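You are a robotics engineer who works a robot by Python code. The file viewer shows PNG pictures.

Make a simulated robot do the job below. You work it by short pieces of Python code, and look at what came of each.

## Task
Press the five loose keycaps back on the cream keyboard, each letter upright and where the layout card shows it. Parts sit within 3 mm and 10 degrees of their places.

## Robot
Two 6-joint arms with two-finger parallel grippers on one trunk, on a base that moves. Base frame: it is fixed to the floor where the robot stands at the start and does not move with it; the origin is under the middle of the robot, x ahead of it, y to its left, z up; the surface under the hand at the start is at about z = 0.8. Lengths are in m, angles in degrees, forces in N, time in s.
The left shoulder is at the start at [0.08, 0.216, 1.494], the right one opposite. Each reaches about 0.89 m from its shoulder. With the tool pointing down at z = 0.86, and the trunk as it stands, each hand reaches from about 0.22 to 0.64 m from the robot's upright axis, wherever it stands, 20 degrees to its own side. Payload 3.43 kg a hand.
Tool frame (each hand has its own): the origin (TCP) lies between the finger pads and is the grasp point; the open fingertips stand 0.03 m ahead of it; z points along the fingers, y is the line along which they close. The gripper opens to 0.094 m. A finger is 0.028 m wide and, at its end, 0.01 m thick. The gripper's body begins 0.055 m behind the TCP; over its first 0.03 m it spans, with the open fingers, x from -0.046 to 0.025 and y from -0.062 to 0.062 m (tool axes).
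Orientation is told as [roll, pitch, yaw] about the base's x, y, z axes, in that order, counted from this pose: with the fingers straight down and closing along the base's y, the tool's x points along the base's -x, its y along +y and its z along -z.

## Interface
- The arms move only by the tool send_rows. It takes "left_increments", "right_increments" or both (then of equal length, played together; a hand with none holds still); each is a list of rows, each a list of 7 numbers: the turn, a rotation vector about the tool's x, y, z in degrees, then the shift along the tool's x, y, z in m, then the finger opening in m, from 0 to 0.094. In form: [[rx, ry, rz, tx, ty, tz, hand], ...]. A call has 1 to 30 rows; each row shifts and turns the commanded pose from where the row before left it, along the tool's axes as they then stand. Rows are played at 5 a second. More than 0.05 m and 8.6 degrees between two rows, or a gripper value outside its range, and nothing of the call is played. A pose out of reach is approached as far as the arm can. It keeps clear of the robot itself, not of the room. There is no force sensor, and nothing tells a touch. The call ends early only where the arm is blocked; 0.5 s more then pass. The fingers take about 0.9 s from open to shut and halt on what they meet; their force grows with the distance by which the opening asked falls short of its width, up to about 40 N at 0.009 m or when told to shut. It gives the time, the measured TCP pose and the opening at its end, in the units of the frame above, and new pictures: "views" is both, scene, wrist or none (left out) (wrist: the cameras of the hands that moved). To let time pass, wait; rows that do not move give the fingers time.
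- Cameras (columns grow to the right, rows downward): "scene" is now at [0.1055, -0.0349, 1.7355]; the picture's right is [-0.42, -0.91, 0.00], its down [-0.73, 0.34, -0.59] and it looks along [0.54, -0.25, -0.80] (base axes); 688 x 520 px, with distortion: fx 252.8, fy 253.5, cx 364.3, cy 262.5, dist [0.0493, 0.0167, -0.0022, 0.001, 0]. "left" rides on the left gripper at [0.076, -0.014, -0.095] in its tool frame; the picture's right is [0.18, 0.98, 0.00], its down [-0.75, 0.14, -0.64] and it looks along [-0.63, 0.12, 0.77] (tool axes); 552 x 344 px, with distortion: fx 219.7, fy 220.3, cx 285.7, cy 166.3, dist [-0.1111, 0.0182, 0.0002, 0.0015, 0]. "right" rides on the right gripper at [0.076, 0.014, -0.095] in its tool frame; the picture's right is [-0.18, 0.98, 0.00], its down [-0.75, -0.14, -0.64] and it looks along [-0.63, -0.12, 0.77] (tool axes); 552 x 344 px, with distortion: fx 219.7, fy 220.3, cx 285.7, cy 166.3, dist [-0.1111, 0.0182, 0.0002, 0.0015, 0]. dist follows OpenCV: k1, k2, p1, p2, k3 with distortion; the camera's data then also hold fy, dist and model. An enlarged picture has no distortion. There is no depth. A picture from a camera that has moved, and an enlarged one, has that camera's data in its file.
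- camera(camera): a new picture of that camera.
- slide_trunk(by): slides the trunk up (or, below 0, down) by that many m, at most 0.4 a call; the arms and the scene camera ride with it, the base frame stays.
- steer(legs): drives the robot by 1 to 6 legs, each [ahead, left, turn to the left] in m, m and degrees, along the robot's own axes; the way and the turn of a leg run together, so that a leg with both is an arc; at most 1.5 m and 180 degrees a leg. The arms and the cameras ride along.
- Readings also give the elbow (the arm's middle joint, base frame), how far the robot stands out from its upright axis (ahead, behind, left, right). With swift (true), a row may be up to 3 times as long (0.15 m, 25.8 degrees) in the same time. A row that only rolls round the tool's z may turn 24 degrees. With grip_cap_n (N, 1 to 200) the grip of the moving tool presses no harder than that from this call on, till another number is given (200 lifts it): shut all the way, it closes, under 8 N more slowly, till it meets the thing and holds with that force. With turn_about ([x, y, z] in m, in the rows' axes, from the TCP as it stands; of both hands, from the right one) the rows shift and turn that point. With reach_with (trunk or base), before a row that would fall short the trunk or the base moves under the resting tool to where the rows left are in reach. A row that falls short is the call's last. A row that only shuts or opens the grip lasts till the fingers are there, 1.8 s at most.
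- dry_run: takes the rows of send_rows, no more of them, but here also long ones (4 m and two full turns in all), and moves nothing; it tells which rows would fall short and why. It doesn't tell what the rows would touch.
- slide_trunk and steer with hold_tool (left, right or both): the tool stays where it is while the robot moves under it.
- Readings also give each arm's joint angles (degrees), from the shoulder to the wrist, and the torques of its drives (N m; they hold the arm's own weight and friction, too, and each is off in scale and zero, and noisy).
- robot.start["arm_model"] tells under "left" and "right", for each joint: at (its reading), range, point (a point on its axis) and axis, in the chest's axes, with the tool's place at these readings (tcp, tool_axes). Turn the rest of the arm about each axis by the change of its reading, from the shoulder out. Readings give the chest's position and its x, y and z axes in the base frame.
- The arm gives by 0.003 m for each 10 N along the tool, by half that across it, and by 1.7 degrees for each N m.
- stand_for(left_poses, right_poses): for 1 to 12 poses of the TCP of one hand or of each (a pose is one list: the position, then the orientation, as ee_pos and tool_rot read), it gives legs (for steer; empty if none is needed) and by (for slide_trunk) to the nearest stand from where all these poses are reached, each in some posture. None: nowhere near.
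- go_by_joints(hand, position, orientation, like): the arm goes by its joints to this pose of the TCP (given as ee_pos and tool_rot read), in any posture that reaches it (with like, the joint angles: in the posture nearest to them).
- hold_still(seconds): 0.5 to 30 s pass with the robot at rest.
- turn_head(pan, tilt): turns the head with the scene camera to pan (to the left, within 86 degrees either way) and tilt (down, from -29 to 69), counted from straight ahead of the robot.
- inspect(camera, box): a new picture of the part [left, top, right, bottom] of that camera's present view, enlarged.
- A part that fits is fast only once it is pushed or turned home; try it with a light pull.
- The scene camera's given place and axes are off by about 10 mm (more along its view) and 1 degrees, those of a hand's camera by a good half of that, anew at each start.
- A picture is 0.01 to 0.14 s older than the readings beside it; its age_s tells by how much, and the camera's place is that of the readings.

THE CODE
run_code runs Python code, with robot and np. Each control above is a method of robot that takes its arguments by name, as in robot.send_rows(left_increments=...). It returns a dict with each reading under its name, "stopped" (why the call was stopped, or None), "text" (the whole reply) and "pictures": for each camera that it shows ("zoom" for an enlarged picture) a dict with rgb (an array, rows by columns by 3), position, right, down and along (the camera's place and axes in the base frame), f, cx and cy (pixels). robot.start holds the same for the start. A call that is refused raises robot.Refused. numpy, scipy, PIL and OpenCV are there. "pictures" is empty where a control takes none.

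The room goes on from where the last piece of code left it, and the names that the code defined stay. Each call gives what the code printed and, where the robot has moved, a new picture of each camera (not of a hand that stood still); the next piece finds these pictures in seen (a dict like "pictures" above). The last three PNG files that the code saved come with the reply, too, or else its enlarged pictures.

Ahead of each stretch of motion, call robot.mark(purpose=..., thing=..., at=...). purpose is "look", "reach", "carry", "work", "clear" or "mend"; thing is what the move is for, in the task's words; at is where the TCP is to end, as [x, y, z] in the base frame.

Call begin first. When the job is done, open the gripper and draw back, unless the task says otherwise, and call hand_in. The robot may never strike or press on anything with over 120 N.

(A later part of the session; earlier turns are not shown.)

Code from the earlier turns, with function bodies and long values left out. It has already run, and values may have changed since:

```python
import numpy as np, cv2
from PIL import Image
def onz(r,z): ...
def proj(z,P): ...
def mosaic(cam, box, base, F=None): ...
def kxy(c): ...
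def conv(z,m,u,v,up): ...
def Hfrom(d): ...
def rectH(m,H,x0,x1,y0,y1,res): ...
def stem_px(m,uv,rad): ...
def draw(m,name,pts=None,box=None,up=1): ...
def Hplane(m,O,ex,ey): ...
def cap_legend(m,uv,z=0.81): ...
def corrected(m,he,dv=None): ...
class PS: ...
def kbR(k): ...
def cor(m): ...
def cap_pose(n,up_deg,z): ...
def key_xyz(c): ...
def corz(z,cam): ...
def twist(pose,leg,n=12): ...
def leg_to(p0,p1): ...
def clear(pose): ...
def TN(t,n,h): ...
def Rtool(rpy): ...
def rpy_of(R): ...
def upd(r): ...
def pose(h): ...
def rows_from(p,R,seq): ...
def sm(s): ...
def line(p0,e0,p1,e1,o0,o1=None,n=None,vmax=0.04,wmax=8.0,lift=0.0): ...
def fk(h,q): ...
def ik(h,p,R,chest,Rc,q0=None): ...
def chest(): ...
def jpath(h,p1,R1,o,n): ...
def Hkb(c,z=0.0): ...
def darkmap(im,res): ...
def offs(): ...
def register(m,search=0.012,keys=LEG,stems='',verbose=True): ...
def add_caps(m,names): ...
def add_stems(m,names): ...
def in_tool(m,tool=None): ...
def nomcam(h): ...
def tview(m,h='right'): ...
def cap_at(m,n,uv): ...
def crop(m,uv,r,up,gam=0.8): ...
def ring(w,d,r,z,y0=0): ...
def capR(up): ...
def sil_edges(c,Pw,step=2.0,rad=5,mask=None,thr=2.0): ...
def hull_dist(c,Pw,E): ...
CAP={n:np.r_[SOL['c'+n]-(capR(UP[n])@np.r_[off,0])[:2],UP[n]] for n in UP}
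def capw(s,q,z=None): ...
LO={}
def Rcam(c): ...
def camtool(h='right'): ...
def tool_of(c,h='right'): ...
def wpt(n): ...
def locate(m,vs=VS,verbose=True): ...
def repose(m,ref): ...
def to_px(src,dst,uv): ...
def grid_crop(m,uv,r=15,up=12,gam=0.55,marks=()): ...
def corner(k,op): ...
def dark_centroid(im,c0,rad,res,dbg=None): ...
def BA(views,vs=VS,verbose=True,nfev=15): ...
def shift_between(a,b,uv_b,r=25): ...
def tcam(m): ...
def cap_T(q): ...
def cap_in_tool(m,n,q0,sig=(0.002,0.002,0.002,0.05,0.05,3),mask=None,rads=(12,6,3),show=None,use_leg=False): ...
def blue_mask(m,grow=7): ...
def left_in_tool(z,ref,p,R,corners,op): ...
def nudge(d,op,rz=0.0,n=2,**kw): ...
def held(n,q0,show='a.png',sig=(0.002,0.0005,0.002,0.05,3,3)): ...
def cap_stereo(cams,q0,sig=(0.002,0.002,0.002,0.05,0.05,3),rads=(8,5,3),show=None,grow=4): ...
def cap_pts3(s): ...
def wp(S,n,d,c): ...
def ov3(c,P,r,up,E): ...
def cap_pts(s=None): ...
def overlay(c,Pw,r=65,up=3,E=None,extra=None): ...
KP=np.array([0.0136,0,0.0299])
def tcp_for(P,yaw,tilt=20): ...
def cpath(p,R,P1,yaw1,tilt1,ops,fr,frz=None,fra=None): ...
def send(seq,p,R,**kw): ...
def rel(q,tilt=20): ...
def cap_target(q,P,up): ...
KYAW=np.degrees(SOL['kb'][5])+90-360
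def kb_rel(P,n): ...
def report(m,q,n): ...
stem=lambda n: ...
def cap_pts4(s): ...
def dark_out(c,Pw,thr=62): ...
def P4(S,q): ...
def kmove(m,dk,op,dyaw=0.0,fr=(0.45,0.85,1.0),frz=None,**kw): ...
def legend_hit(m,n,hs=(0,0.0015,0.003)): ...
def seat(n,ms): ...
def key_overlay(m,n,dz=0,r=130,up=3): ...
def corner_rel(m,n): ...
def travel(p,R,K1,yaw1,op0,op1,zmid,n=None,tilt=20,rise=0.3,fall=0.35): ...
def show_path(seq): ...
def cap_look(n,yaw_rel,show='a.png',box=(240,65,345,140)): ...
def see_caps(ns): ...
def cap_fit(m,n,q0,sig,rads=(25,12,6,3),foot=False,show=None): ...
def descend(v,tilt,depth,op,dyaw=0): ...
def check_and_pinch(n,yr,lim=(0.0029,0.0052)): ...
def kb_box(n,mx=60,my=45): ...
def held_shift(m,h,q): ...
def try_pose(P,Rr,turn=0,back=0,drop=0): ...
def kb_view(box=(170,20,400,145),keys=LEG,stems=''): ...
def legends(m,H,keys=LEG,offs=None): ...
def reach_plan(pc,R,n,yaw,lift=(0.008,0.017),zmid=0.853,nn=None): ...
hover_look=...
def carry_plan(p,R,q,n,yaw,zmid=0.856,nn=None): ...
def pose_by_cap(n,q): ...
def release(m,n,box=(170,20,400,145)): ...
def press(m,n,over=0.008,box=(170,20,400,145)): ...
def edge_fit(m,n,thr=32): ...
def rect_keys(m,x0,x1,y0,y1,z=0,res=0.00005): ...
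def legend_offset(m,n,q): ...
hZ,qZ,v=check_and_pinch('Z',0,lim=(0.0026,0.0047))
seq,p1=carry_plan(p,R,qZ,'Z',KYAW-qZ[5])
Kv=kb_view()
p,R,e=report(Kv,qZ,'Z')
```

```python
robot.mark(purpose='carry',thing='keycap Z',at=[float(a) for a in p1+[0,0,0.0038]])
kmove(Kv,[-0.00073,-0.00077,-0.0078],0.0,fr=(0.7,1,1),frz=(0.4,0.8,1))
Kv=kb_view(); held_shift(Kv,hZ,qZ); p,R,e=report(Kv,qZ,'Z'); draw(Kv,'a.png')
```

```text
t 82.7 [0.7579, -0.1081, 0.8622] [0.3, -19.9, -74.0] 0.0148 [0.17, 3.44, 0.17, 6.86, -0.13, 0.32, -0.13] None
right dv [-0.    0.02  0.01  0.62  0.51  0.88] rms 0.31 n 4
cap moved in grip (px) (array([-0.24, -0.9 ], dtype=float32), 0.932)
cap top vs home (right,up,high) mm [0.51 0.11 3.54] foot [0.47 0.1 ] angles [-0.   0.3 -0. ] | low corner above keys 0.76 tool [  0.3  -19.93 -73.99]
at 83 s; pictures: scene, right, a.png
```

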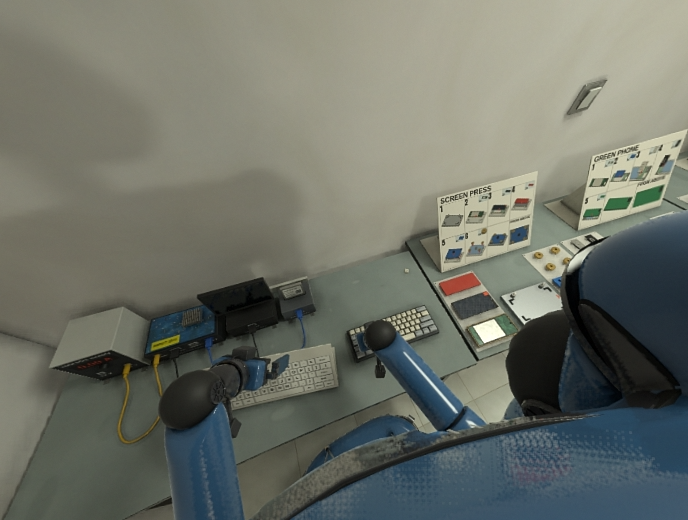

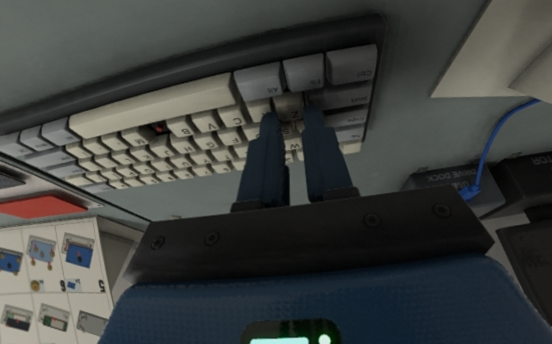

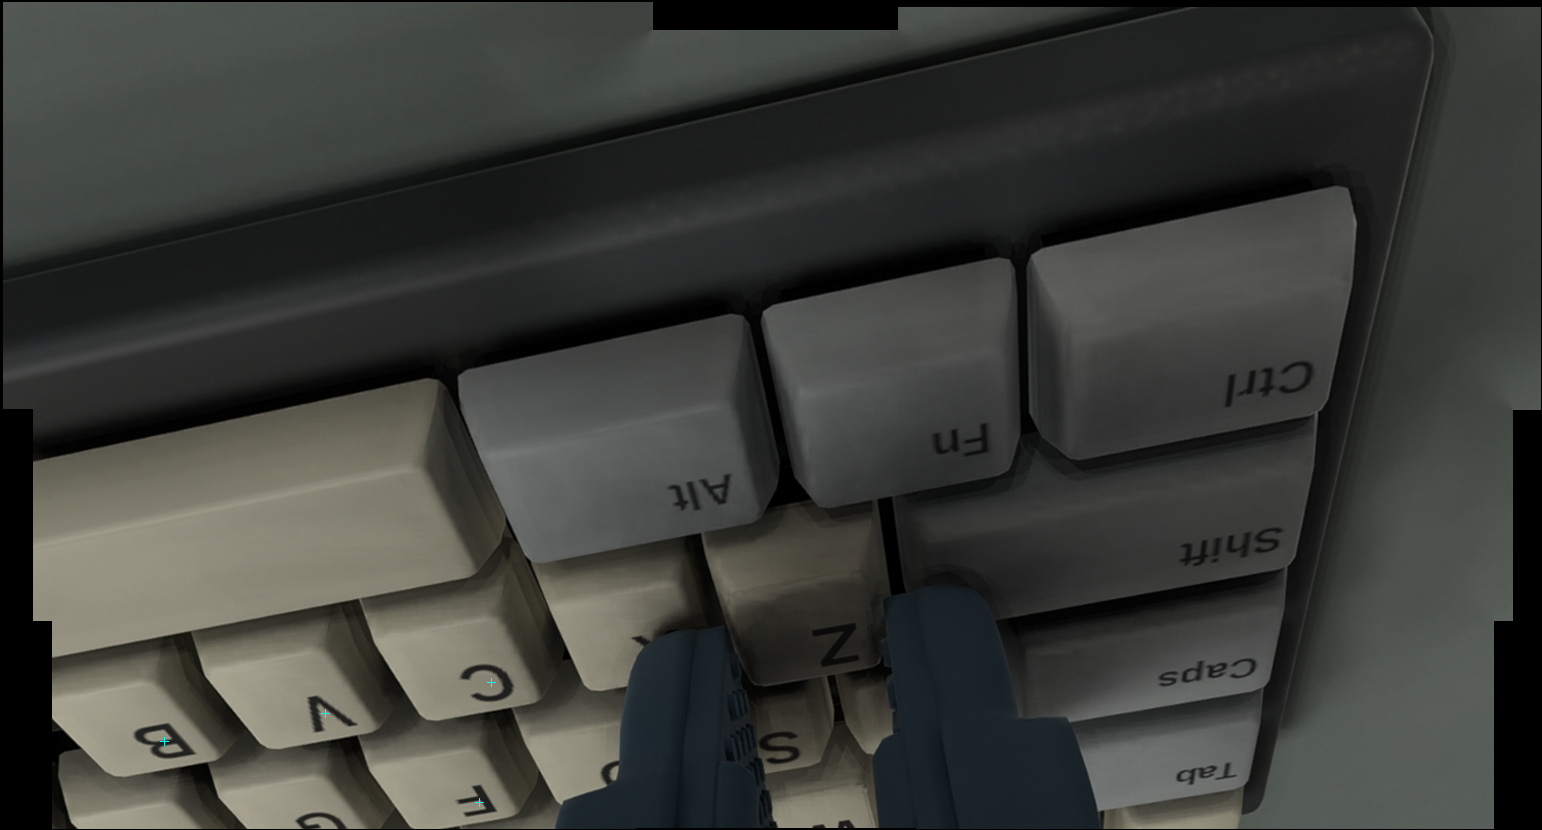

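```python
Kv=release(Kv,'Z',box=(170,20,400,160))
for n in 'WE':
    try: seat(n,[Kv])
    except Exception as ex: print(n,ex)
draw(Kv,'b.png')
```

```text
83.9 [0.7599, -0.1086, 0.8714] 0.0196
right dv [-0.03  0.02 -0.03 -0.4   0.54  0.63] rms 0.28 n 12
Z if centred: off (right,up,high) [-0.19  0.01 -0.04]  if level: [-0.19 -0.03]
W if centred: off (right,up,high) [-0.18  0.01  0.03]  if level: [-0.17  0.05]
at 84 s; pictures: scene, right, a.png, b.png
```

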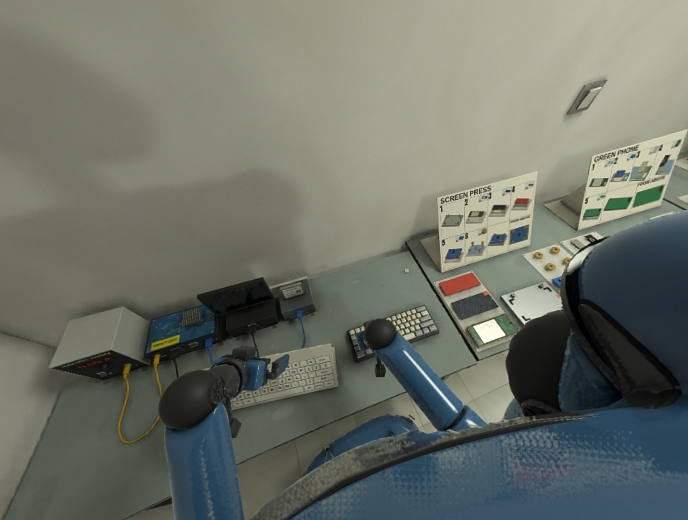

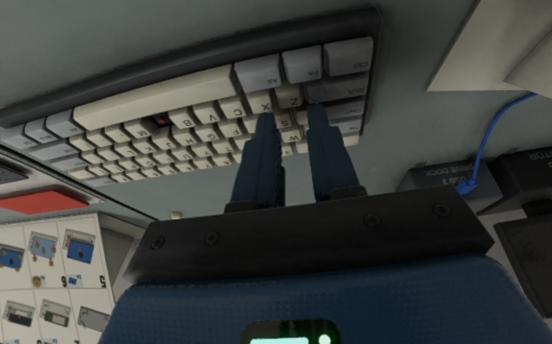

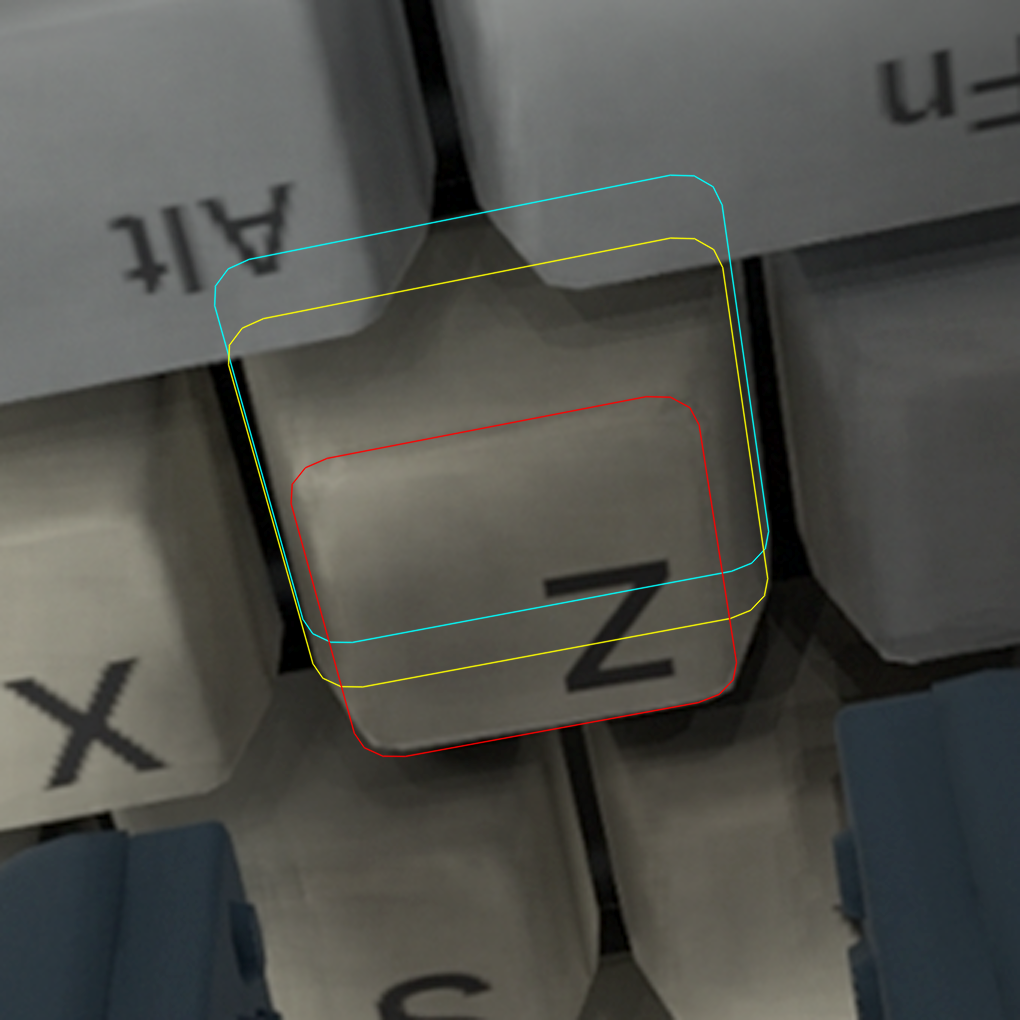

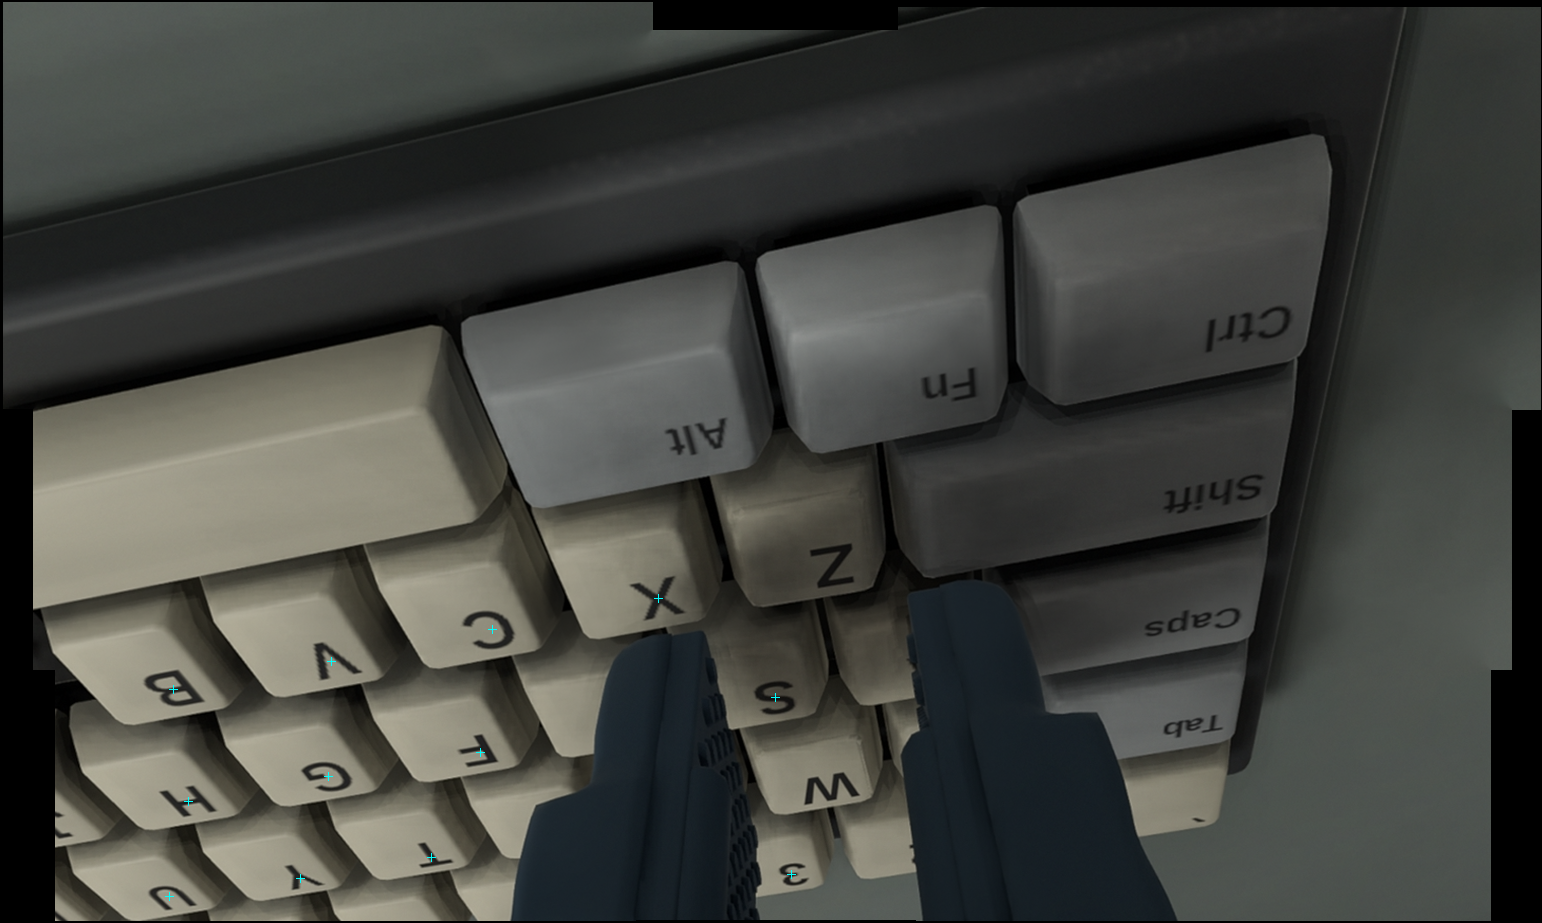

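```python
Kv,pc,Rc_=press(Kv,'Z',box=(170,20,400,165))
for n in 'WE':
    try: seat(n,[Kv])
    except Exception as ex: print(n,ex)
draw(Kv,'b.png')
```

```text
low corner vs key centre [0.46 0.06 8.27]
t 86.0 [0.7597, -0.1078, 0.8615] [0.1, -20.2, -74.1] 0.0 [-0.87, -0.76, 0.21, 1.45, 0.88, -0.27, -0.08] None
right dv [-0.01 -0.05 -0.01  0.98 -0.59  1.61] rms 0.24 n 12
low corner vs key centre [-0.21 -0.62 -0.58]
at 86 s; pictures: scene, right, a.png, b.png
```

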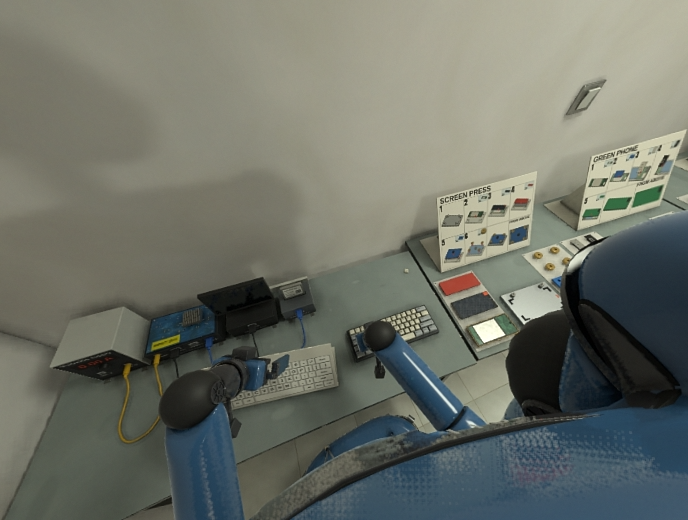

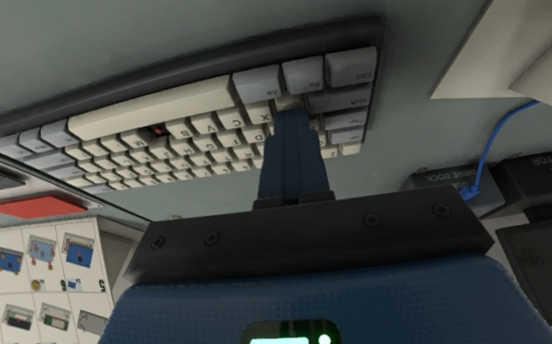

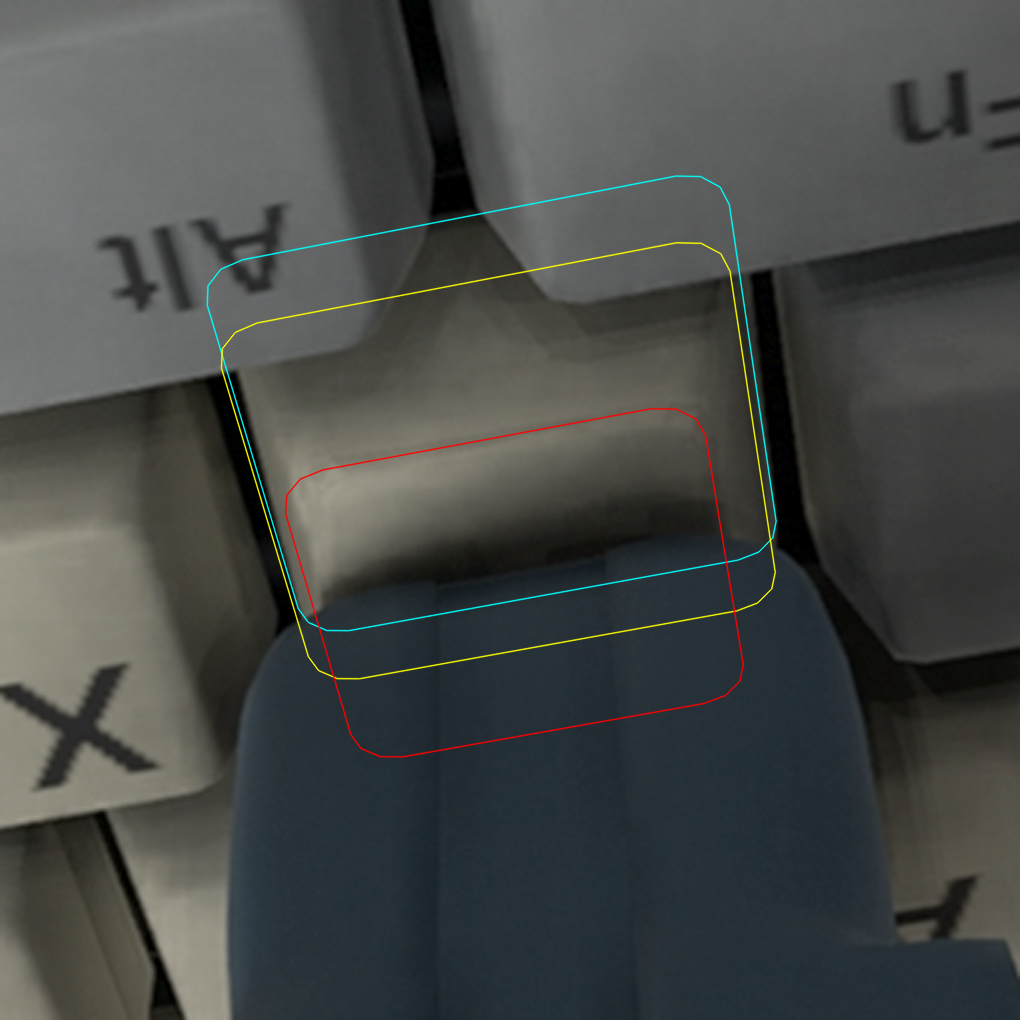

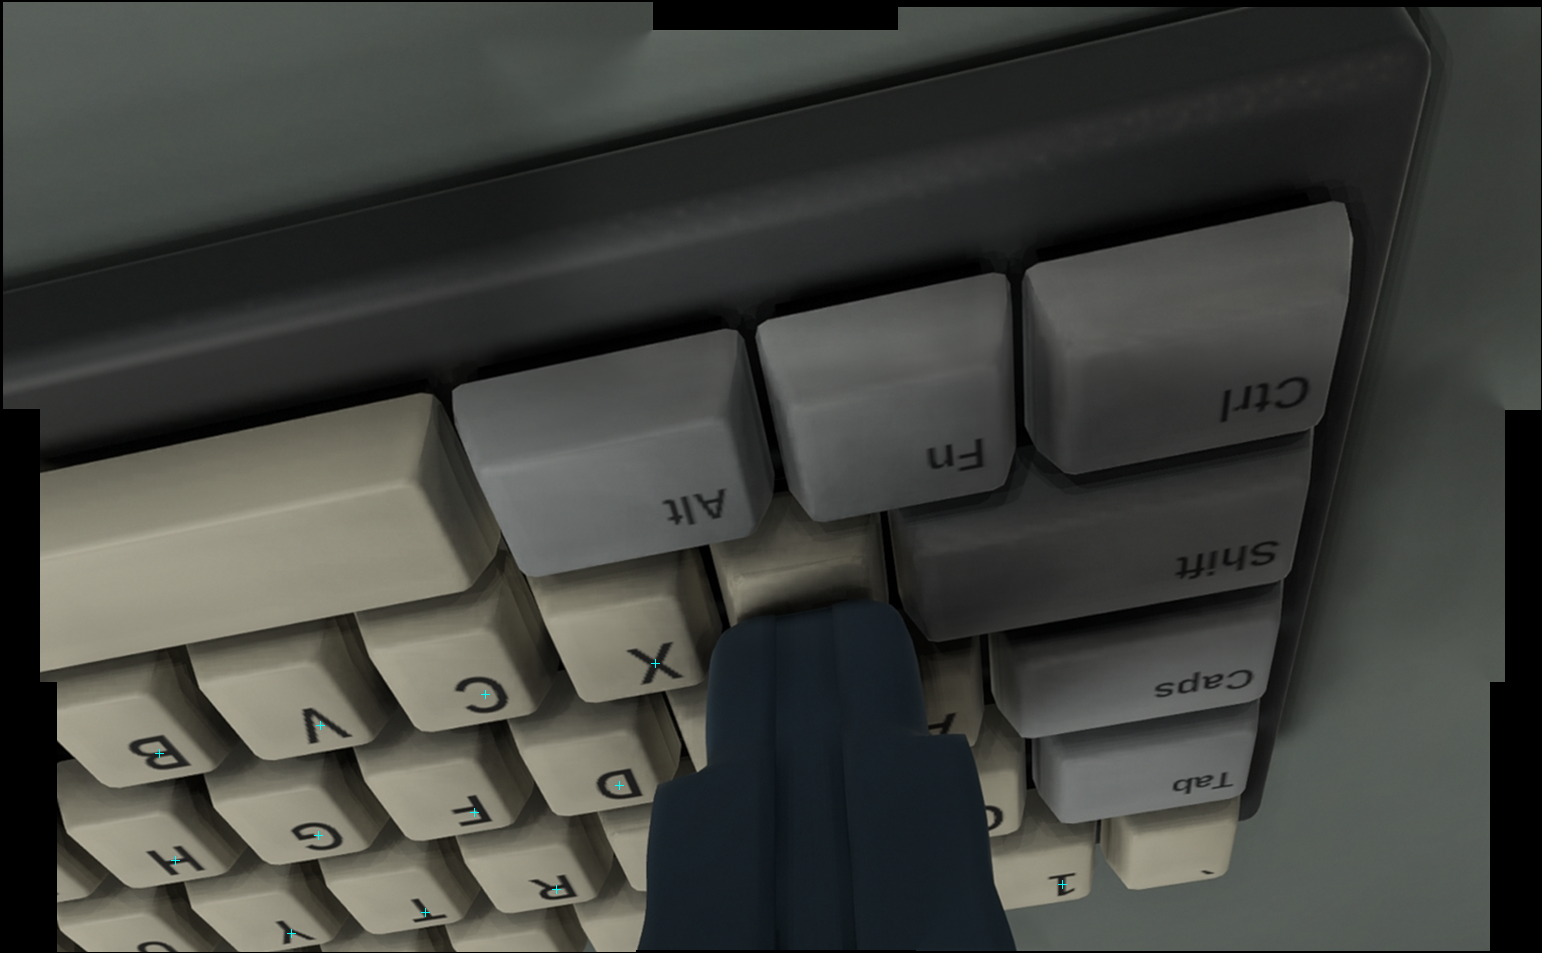

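```python
seq=reach_plan(pc,Rc_,'N',CAP['N'][2]-90)
show_path(seq)
print(robot.dry_run(right_increments=rows_from(pc,Rc_,seq))['text'])
print(pc, seq[-1][0])
```

```text
[[  0.757  -0.106   0.83  -73.963   0.   ]
 [  0.757  -0.106   0.839 -73.963   0.   ]
 [  0.75   -0.118   0.845 -71.461   0.004]
 [  0.74   -0.136   0.849 -67.855   0.008]
 [  0.728  -0.158   0.852 -63.346   0.012]
 [  0.713  -0.184   0.853 -58.136   0.016]
 [  0.697  -0.212   0.853 -52.423   0.02 ]
 [  0.68   -0.241   0.853 -46.409   0.024]
 [  0.663  -0.271   0.853 -40.296   0.026]
 [  0.646  -0.301   0.853 -34.282   0.026]
 [  0.63   -0.329   0.852 -28.57    0.026]
 [  0.616  -0.354   0.843 -23.359   0.026]
 [  0.603  -0.376   0.832 -18.85    0.026]
 [  0.593  -0.394   0.822 -15.244   0.026]
 [  0.586  -0.406   0.818 -12.742   0.026]
 [  0.586  -0.406   0.814 -12.742   0.026]
 [  0.586  -0.406   0.812 -12.742   0.026]]
every row is in reach
[ 0.7581 -0.1088  0.8551] [ 0.5887 -0.4066  0.8444]
at 86 s; pictures: scene
```

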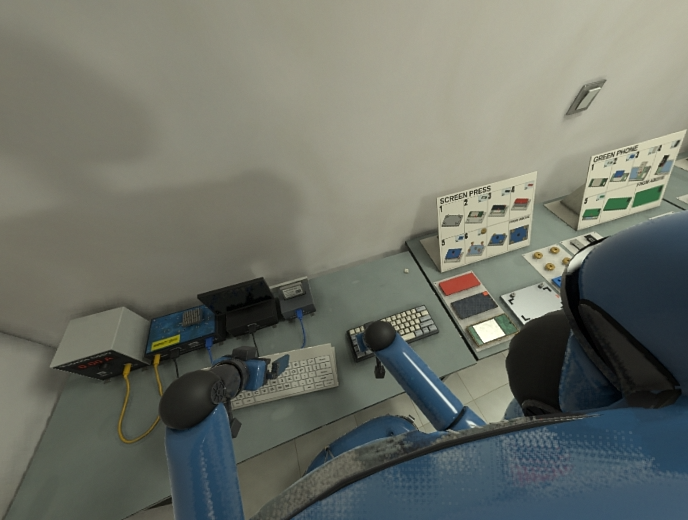

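```python
z=robot.inspect(camera='scene',box=[385,205,500,320])['pictures']['zoom']
Image.fromarray(z['rgb']).save('a.png'); print(z['rgb'].shape)
def hit(z,u,v,h):
    d=np.array(z['along'])+np.array(z['right'])*(u-z['cx'])/z['f']+np.array(z['down'])*(v-z['cy'])/z['f']; p=np.array(z['position']); return p+d*(h-p[2])/d[2]
def pj(z,P):
    d=np.array(P)-np.array(z['position']); return (z['cx']+z['f']*d@np.array(z['right'])/(d@np.array(z['along'])), z['cy']+z['f']*d@np.array(z['down'])/(d@np.array(z['along'])))
p1,R1,_=seq[-1]
im=z['rgb'].copy()
for nm,t in dict(cam=[0.076,0.014,-0.095],camx=[0.10,0.014,-0.095],bl=[0,-0.062,-0.06],br=[0,0.062,-0.06],tip=KP).items():
    P=p1+R1@np.array(t); u=pj(z,[P[0],P[1],0.801]); print(nm,P,u); cv2.circle(im,(int(u[0]),int(u[1])),4,(255,0,0),-1)
Image.fromarray(im).save('a.png')
```

```text
(516, 688, 3)
cam [ 0.4905 -0.37    0.9077] (np.float64(285.3987218140983), np.float64(312.44825316940637))
camx [ 0.4685 -0.3651  0.8995] (np.float64(310.7577674169952), np.float64(316.15275529098943))
bl [ 0.555  -0.4626  0.9008] (np.float64(198.81102128732226), np.float64(233.85625119869837))
br [ 0.5824 -0.3416  0.9008] (np.float64(188.48293918796108), np.float64(342.9411617681265))
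tip [ 0.5862 -0.406   0.8116] (np.float64(174.2024431752779), np.float64(283.6573774255479))
at 86 s; pictures: a.png
```

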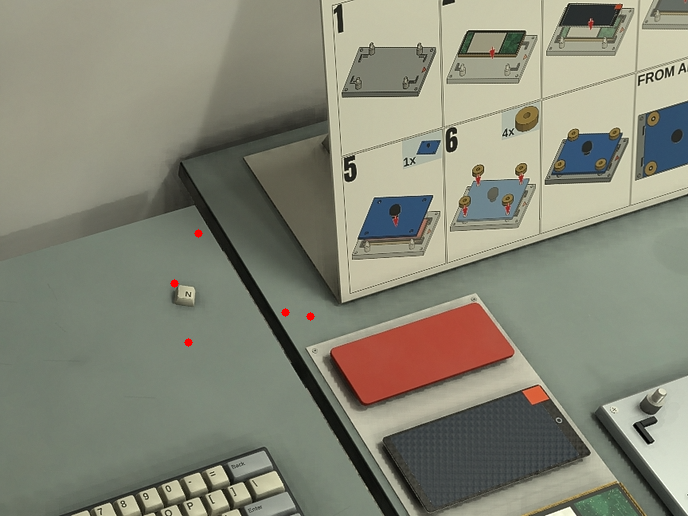

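```python
robot.mark(purpose='reach',thing='keycap N',at=[float(a) for a in seq[-1][0]])
send(seq,pc,Rc_)
m,q,v=hover_look('N',90)
```

```text
t 89.8 [0.5907, -0.4055, 0.8444] [0.1, -20.0, -12.7] 0.026 [-0.48, 21.84, 0.1, 6.25, 0.42, -0.08, -0.09] None
by readings: cap top from low corner: ahead 0.60 left 0.07 up -2.82
cap N in tool mm [14.   -0.05 33.91] deg [-0.01 19.98 89.46] rms 0.38 n 199
cap top from low corner: ahead 0.99 left -0.05 up -3.90
at 90 s; pictures: scene, right, a.png
```

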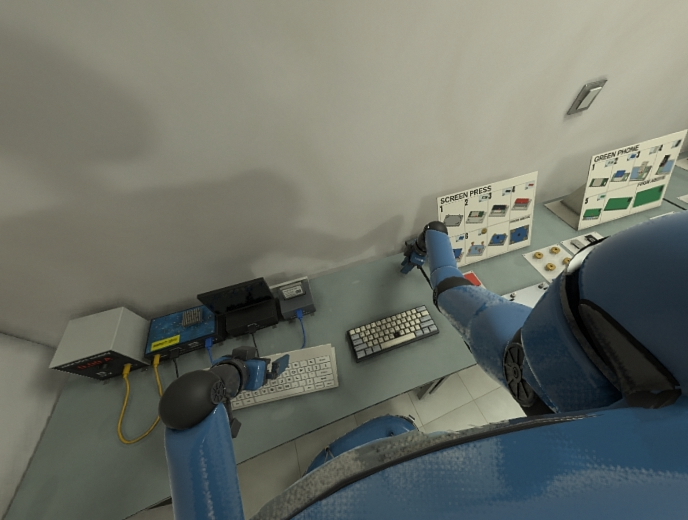

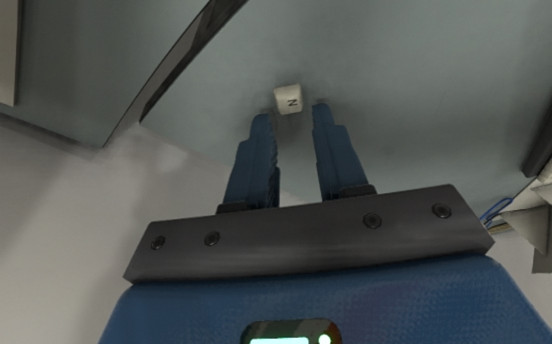

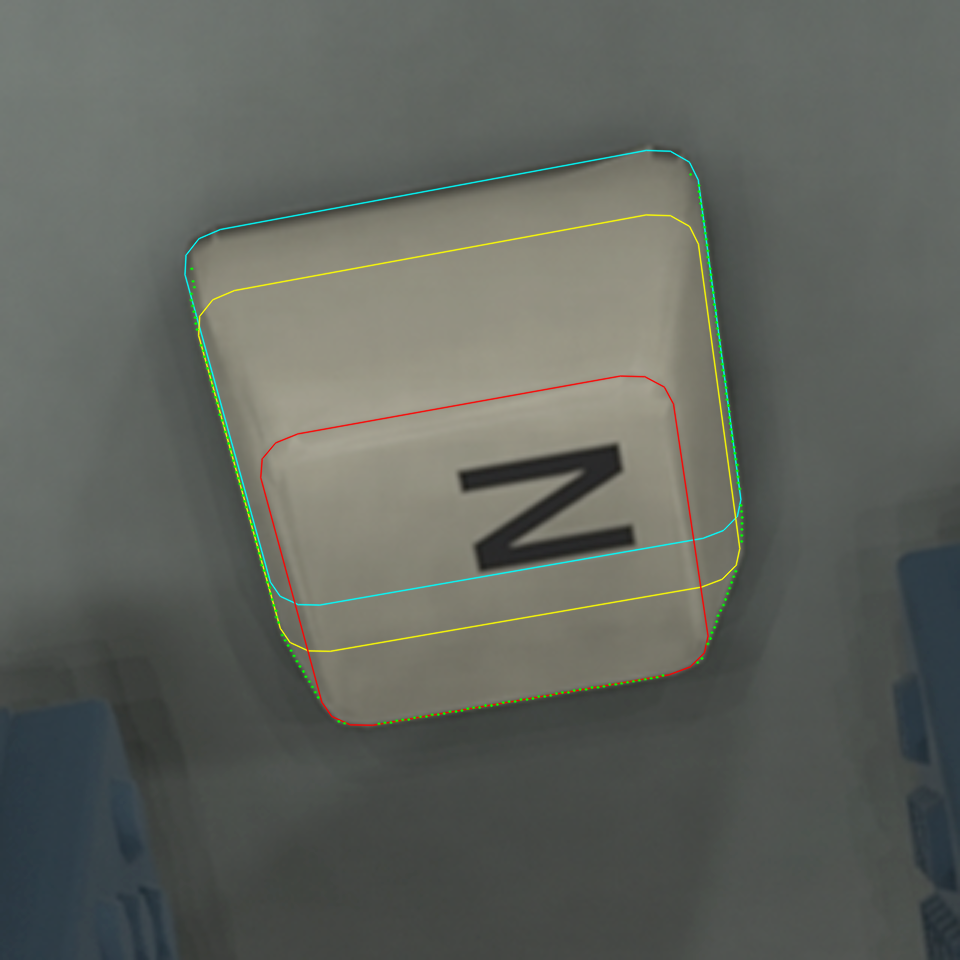

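```python
robot.mark(purpose='reach',thing='keycap N',at=[0.5916,-0.4057,0.8372])
descend([0.001,0.0,-0.0036],20,0.0037,0.026)
hN,qN,v=check_and_pinch('N',90,lim=(0.0026,0.0047))
print(qN,v)
z=robot.inspect(camera='scene',box=[338,290,452,375])['pictures']['zoom']
Image.fromarray(z['rgb']).resize((1376,1026),Image.BICUBIC).save('b.png')
```

```text
t 90.7 [0.59, -0.4057, 0.837] [0.1, -20.0, -12.7] 0.026 None
cap N in tool mm [12.36 -0.34 25.63] deg [-0.01 19.99 89.46] rms 0.38 n 203
cap top from low corner: ahead -0.30 left -0.34 up 4.44
closed 92.5 [0.5912, -0.4078, 0.8364] 0.0162
cap N in tool mm [12.53  0.02 25.1 ] deg [-0.01 19.99 89.32] rms 0.33 n 183
cap top from low corner: ahead -0.63 left 0.02 up 4.88
[ 0.0125  0.      0.0251 -0.0133 19.9855 89.3224] [-0.0006  0.      0.0049]
at 93 s; pictures: scene, right, a.png, b.png
```

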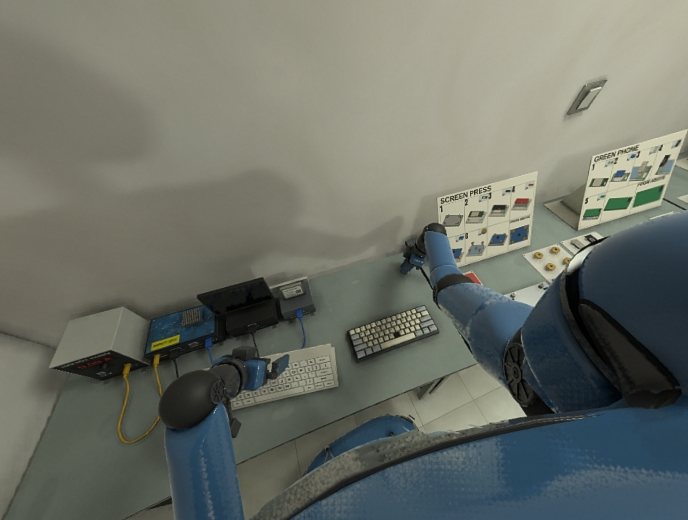

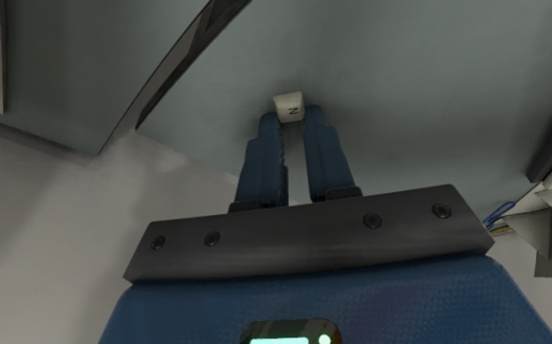

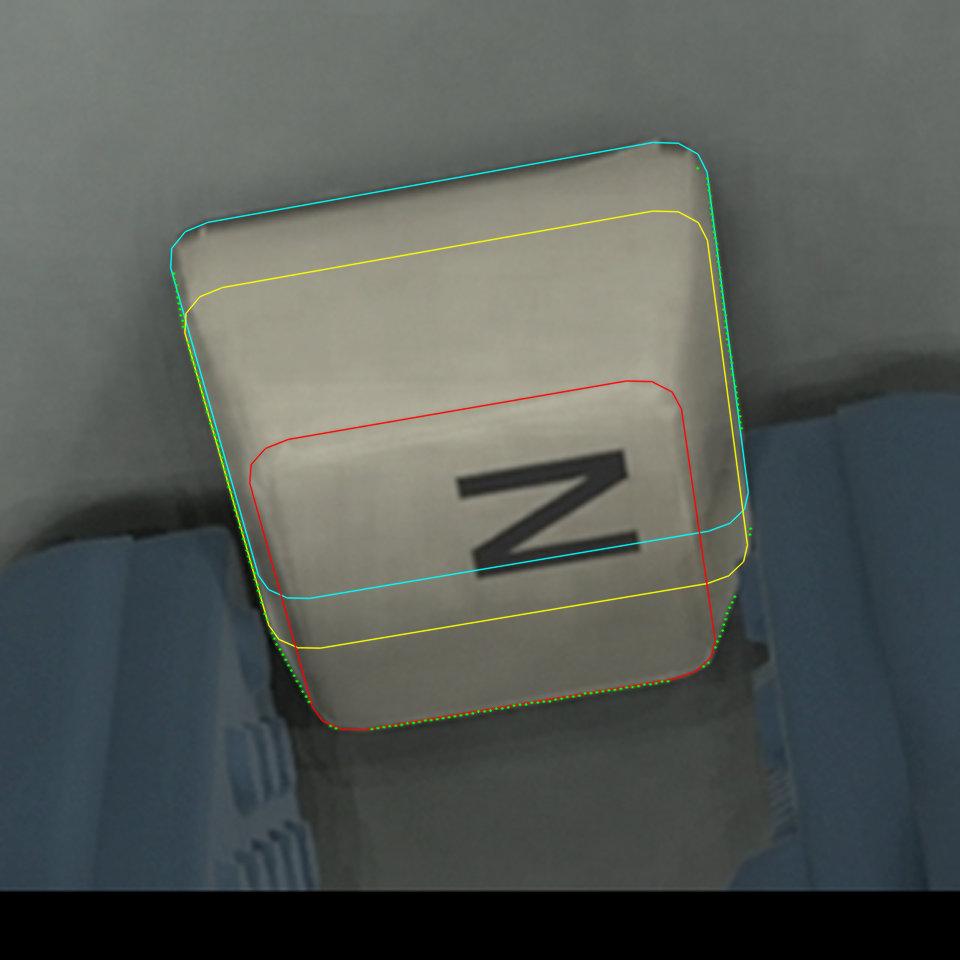

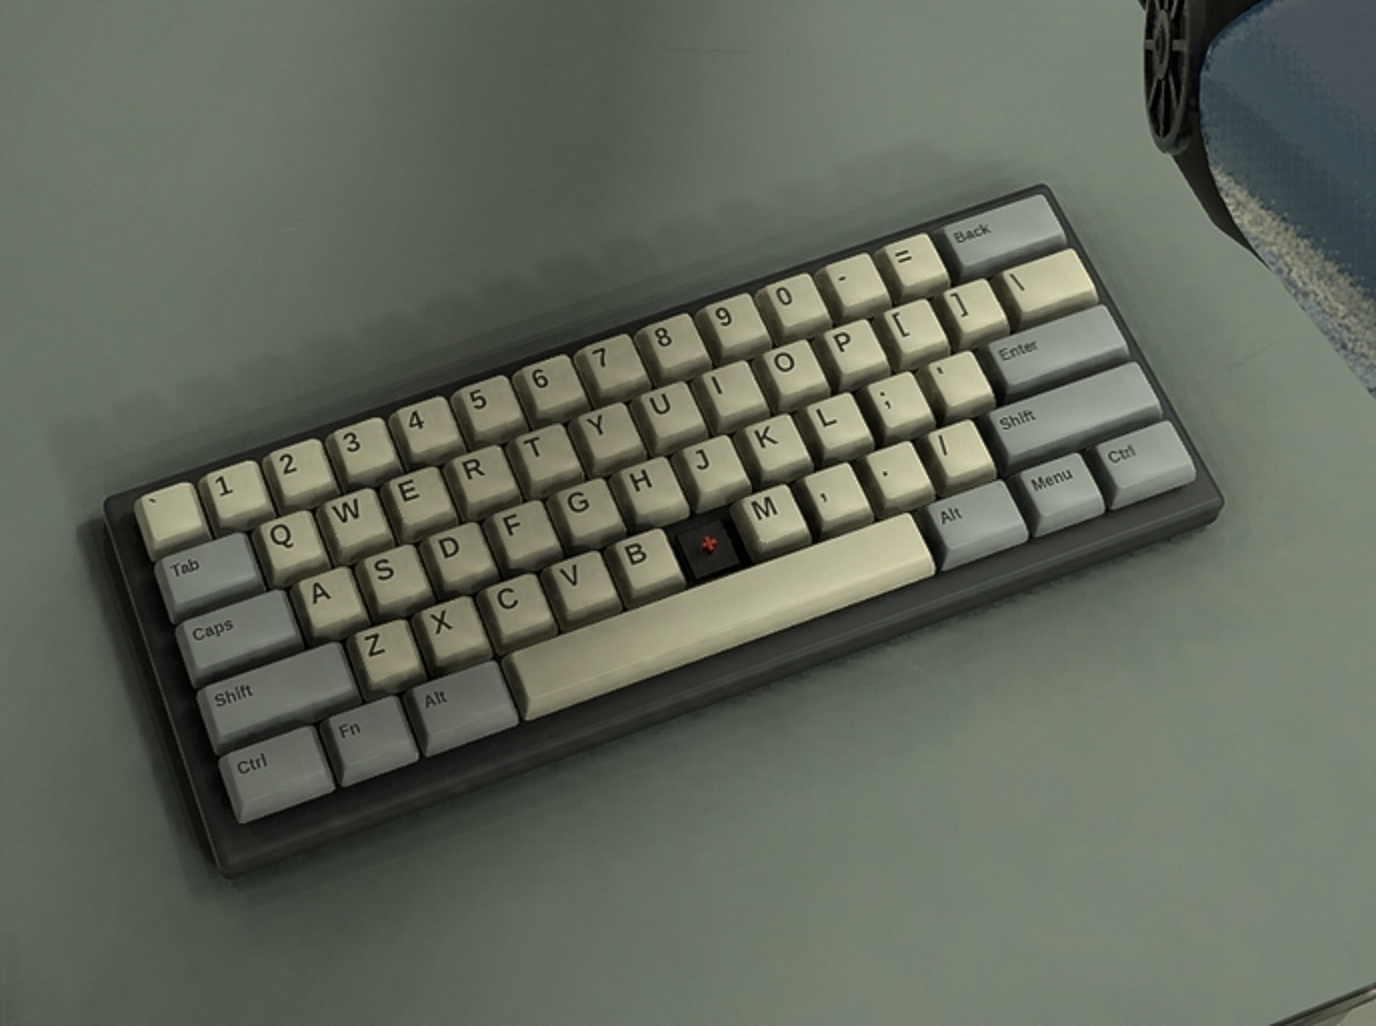

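```python
print('LO',legend_offset(hN,'N',qN),LO['N'])
p,R=pose_by_cap('N',qN); print(p,rpy_of(R))
seq,p1=carry_plan(p,R,qN,'N',KYAW-qN[5])
show_path(seq); print(len(seq),key_xyz('N'),p1)
print(robot.dry_run(right_increments=rows_from(p,R,seq))['text'])
```

```text
LO [-0.0023  0.0023] [-0.0023  0.0024]
[ 0.5903 -0.4073  0.837 ] [ -0.1 -20.  -12.7]
[[   0.588   -0.407    0.809  -12.7      0.   ]
 [   0.589   -0.402    0.822  -15.53     0.   ]
 [   0.591   -0.395    0.835  -19.158    0.   ]
 [   0.593   -0.387    0.845  -23.513    0.   ]
 [   0.596   -0.378    0.852  -28.528    0.   ]
 [   0.599   -0.368    0.856  -34.132    0.   ]
 [   0.602   -0.357    0.856  -40.257    0.   ]
 [   0.605   -0.345    0.856  -46.832    0.   ]
 [   0.609   -0.332    0.856  -53.788    0.   ]
 [   0.613   -0.319    0.856  -61.057    0.   ]
 [   0.617   -0.305    0.856  -68.568    0.   ]
 [   0.621   -0.291    0.856  -76.253    0.   ]
 [   0.625   -0.277    0.856  -84.042    0.   ]
 [   0.629   -0.263    0.856  -91.866    0.   ]
 [   0.633   -0.249    0.856  -99.654    0.   ]
 [   0.637   -0.235    0.856 -107.339    0.   ]
 [   0.64    -0.221    0.856 -114.851    0.   ]
 [   0.644   -0.208    0.856 -122.119    0.   ]
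 [   0.648   -0.195    0.855 -129.076    0.   ]
 [   0.651   -0.183    0.853 -135.651    0.   ]
 [   0.654   -0.172    0.851 -141.775    0.   ]
 [   0.657   -0.162    0.849 -147.38     0.   ]
 [   0.66    -0.153    0.847 -152.394    0.   ]
 [   0.662   -0.145    0.845 -156.75     0.   ]
 [   0.664   -0.138    0.844 -160.378    0.   ]
 [   0.665   -0.133    0.843 -163.208    0.   ]
 [   0.665   -0.133    0.839 -163.208    0.   ]
 [   0.665   -0.133    0.837 -163.208    0.   ]]
28 [ 0.666  -0.1327  0.8303] [ 0.6629 -0.1336  0.8582]
every row is in reach
at 93 s; pictures: scene
```

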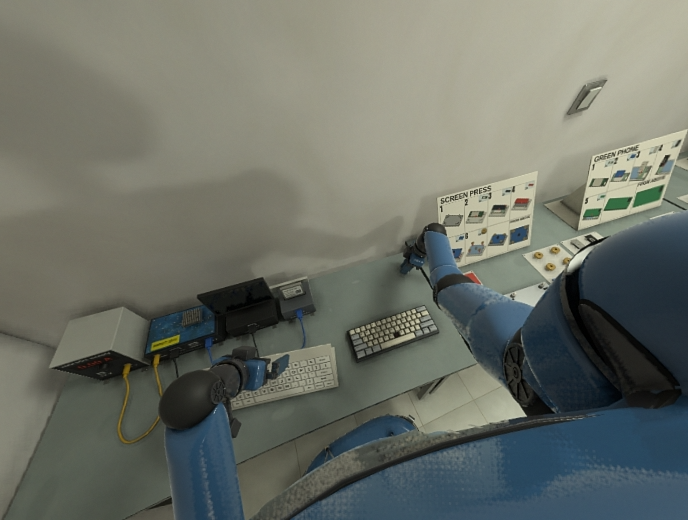

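```python
LO['N']=legend_offset(hN,'N',qN)
robot.mark(purpose='carry',thing='keycap N',at=[float(a) for a in p1])
send(seq,p,R)
BX=(190,10,390,140)
Kv=kb_view(box=BX); held_shift(Kv,hN,qN); p,R,e=report(Kv,qN,'N'); draw(Kv,'a.png')
for n in 'WEZM':
    try:
        seat(n,[Kv])
    except Exception as ex: print(n,ex)
```

```text
t 98.7 [0.6646, -0.1318, 0.8694] [-0.3, -20.2, -163.1] 0.0162 [-0.25, 5.98, 0.09, 6.67, -0.47, -0.01, -0.12] None
right dv [ 0.06 -0.11 -0.08  0.56  0.87  1.19] rms 0.36 n 13
cap moved in grip (px) (array([-0.12, -0.89], dtype=float32), 0.88)
cap top vs home (right,up,high) mm [-0.52 -1.54 13.02] foot [-0.5  -1.57] angles [-0.2 -0.1  0. ] | low corner above keys 8.15 tool [  -0.28  -20.07 -163.06]
at 99 s; pictures: scene, right, a.png
```

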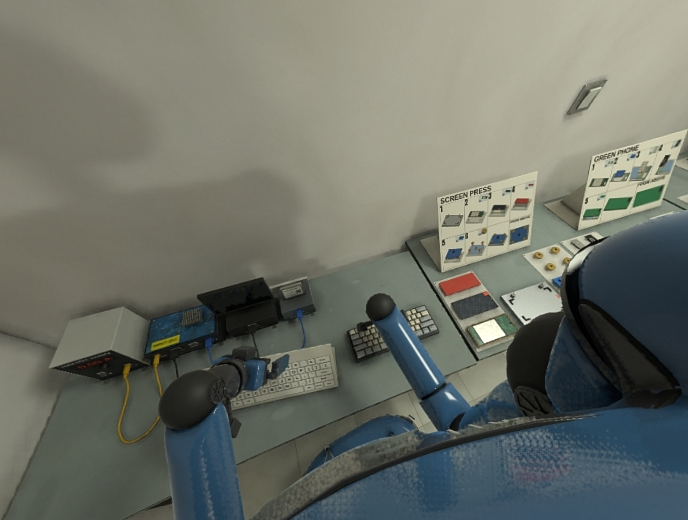

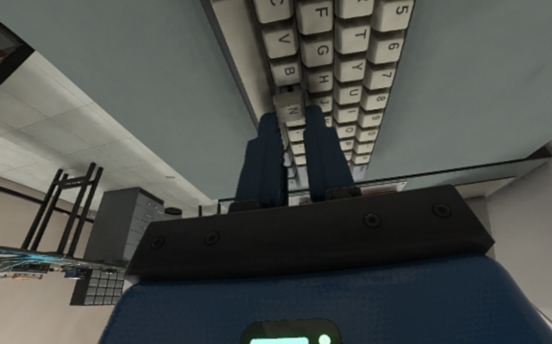

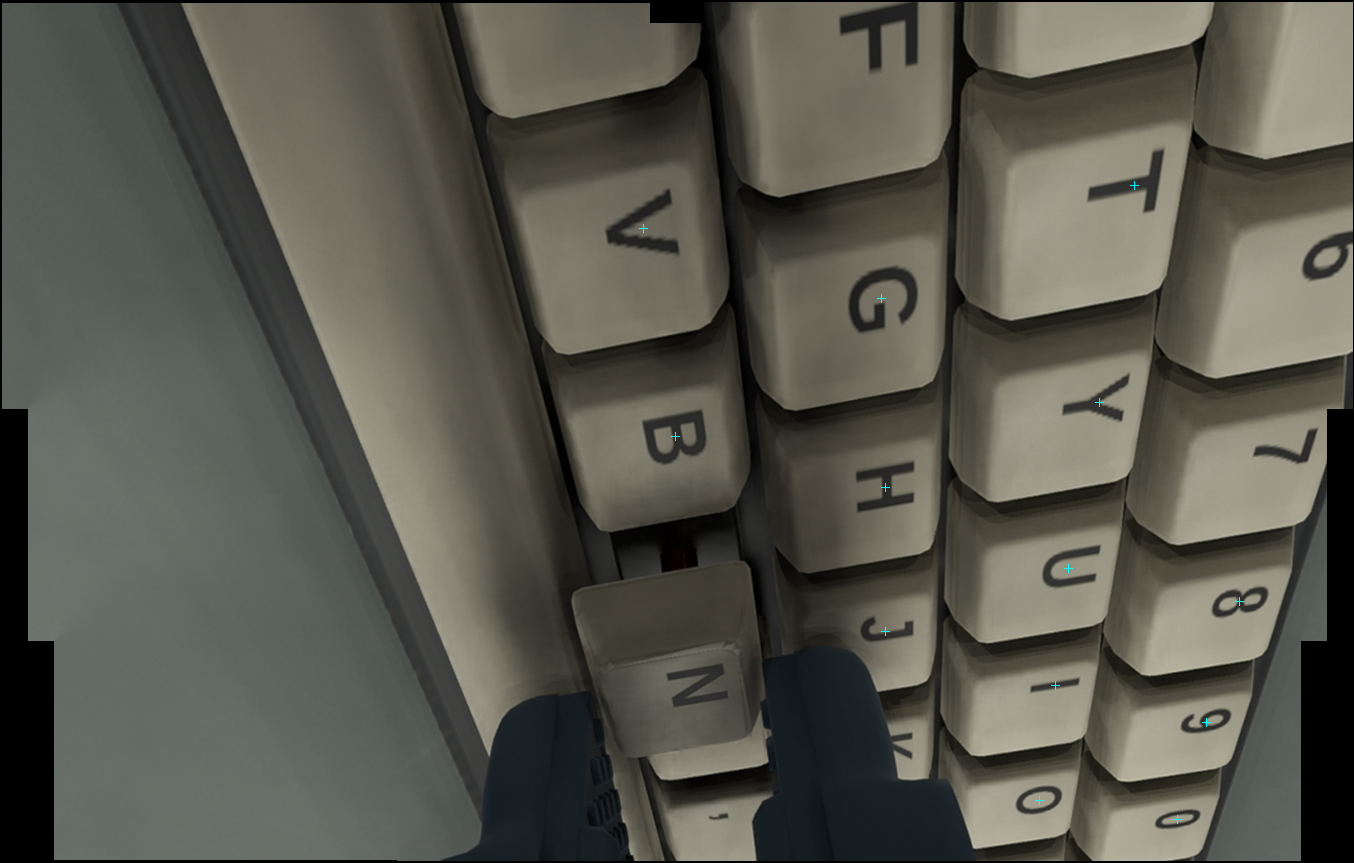

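```python
robot.mark(purpose='carry',thing='keycap N',at=[float(a) for a in p1+[0,0,0.0057]])
kmove(Kv,[0.0005,0.00155,-0.0072],0.0,fr=(0.8,1,1),frz=(0.35,0.78,1))
Kv=kb_view(box=BX); held_shift(Kv,hN,qN); p,R,e=report(Kv,qN,'N'); draw(Kv,'a.png')
```

```text
t 99.7 [0.6641, -0.1332, 0.8636] [-0.3, -20.2, -163.1] 0.0162 [0.29, 6.52, 0.12, 6.4, -0.42, 0.01, -0.16] None
right dv [ 0.08 -0.05 -0.03 -0.81  0.23 -0.55] rms 0.42 n 11
cap moved in grip (px) (array([-0.07, -0.94], dtype=float32), 0.878)
cap top vs home (right,up,high) mm [0.68 0.37 5.23] foot [0.69 0.34] angles [-0.2 -0.1  0. ] | low corner above keys 0.35 tool [  -0.25  -20.04 -163.08]
at 100 s; pictures: scene, right, a.png
```

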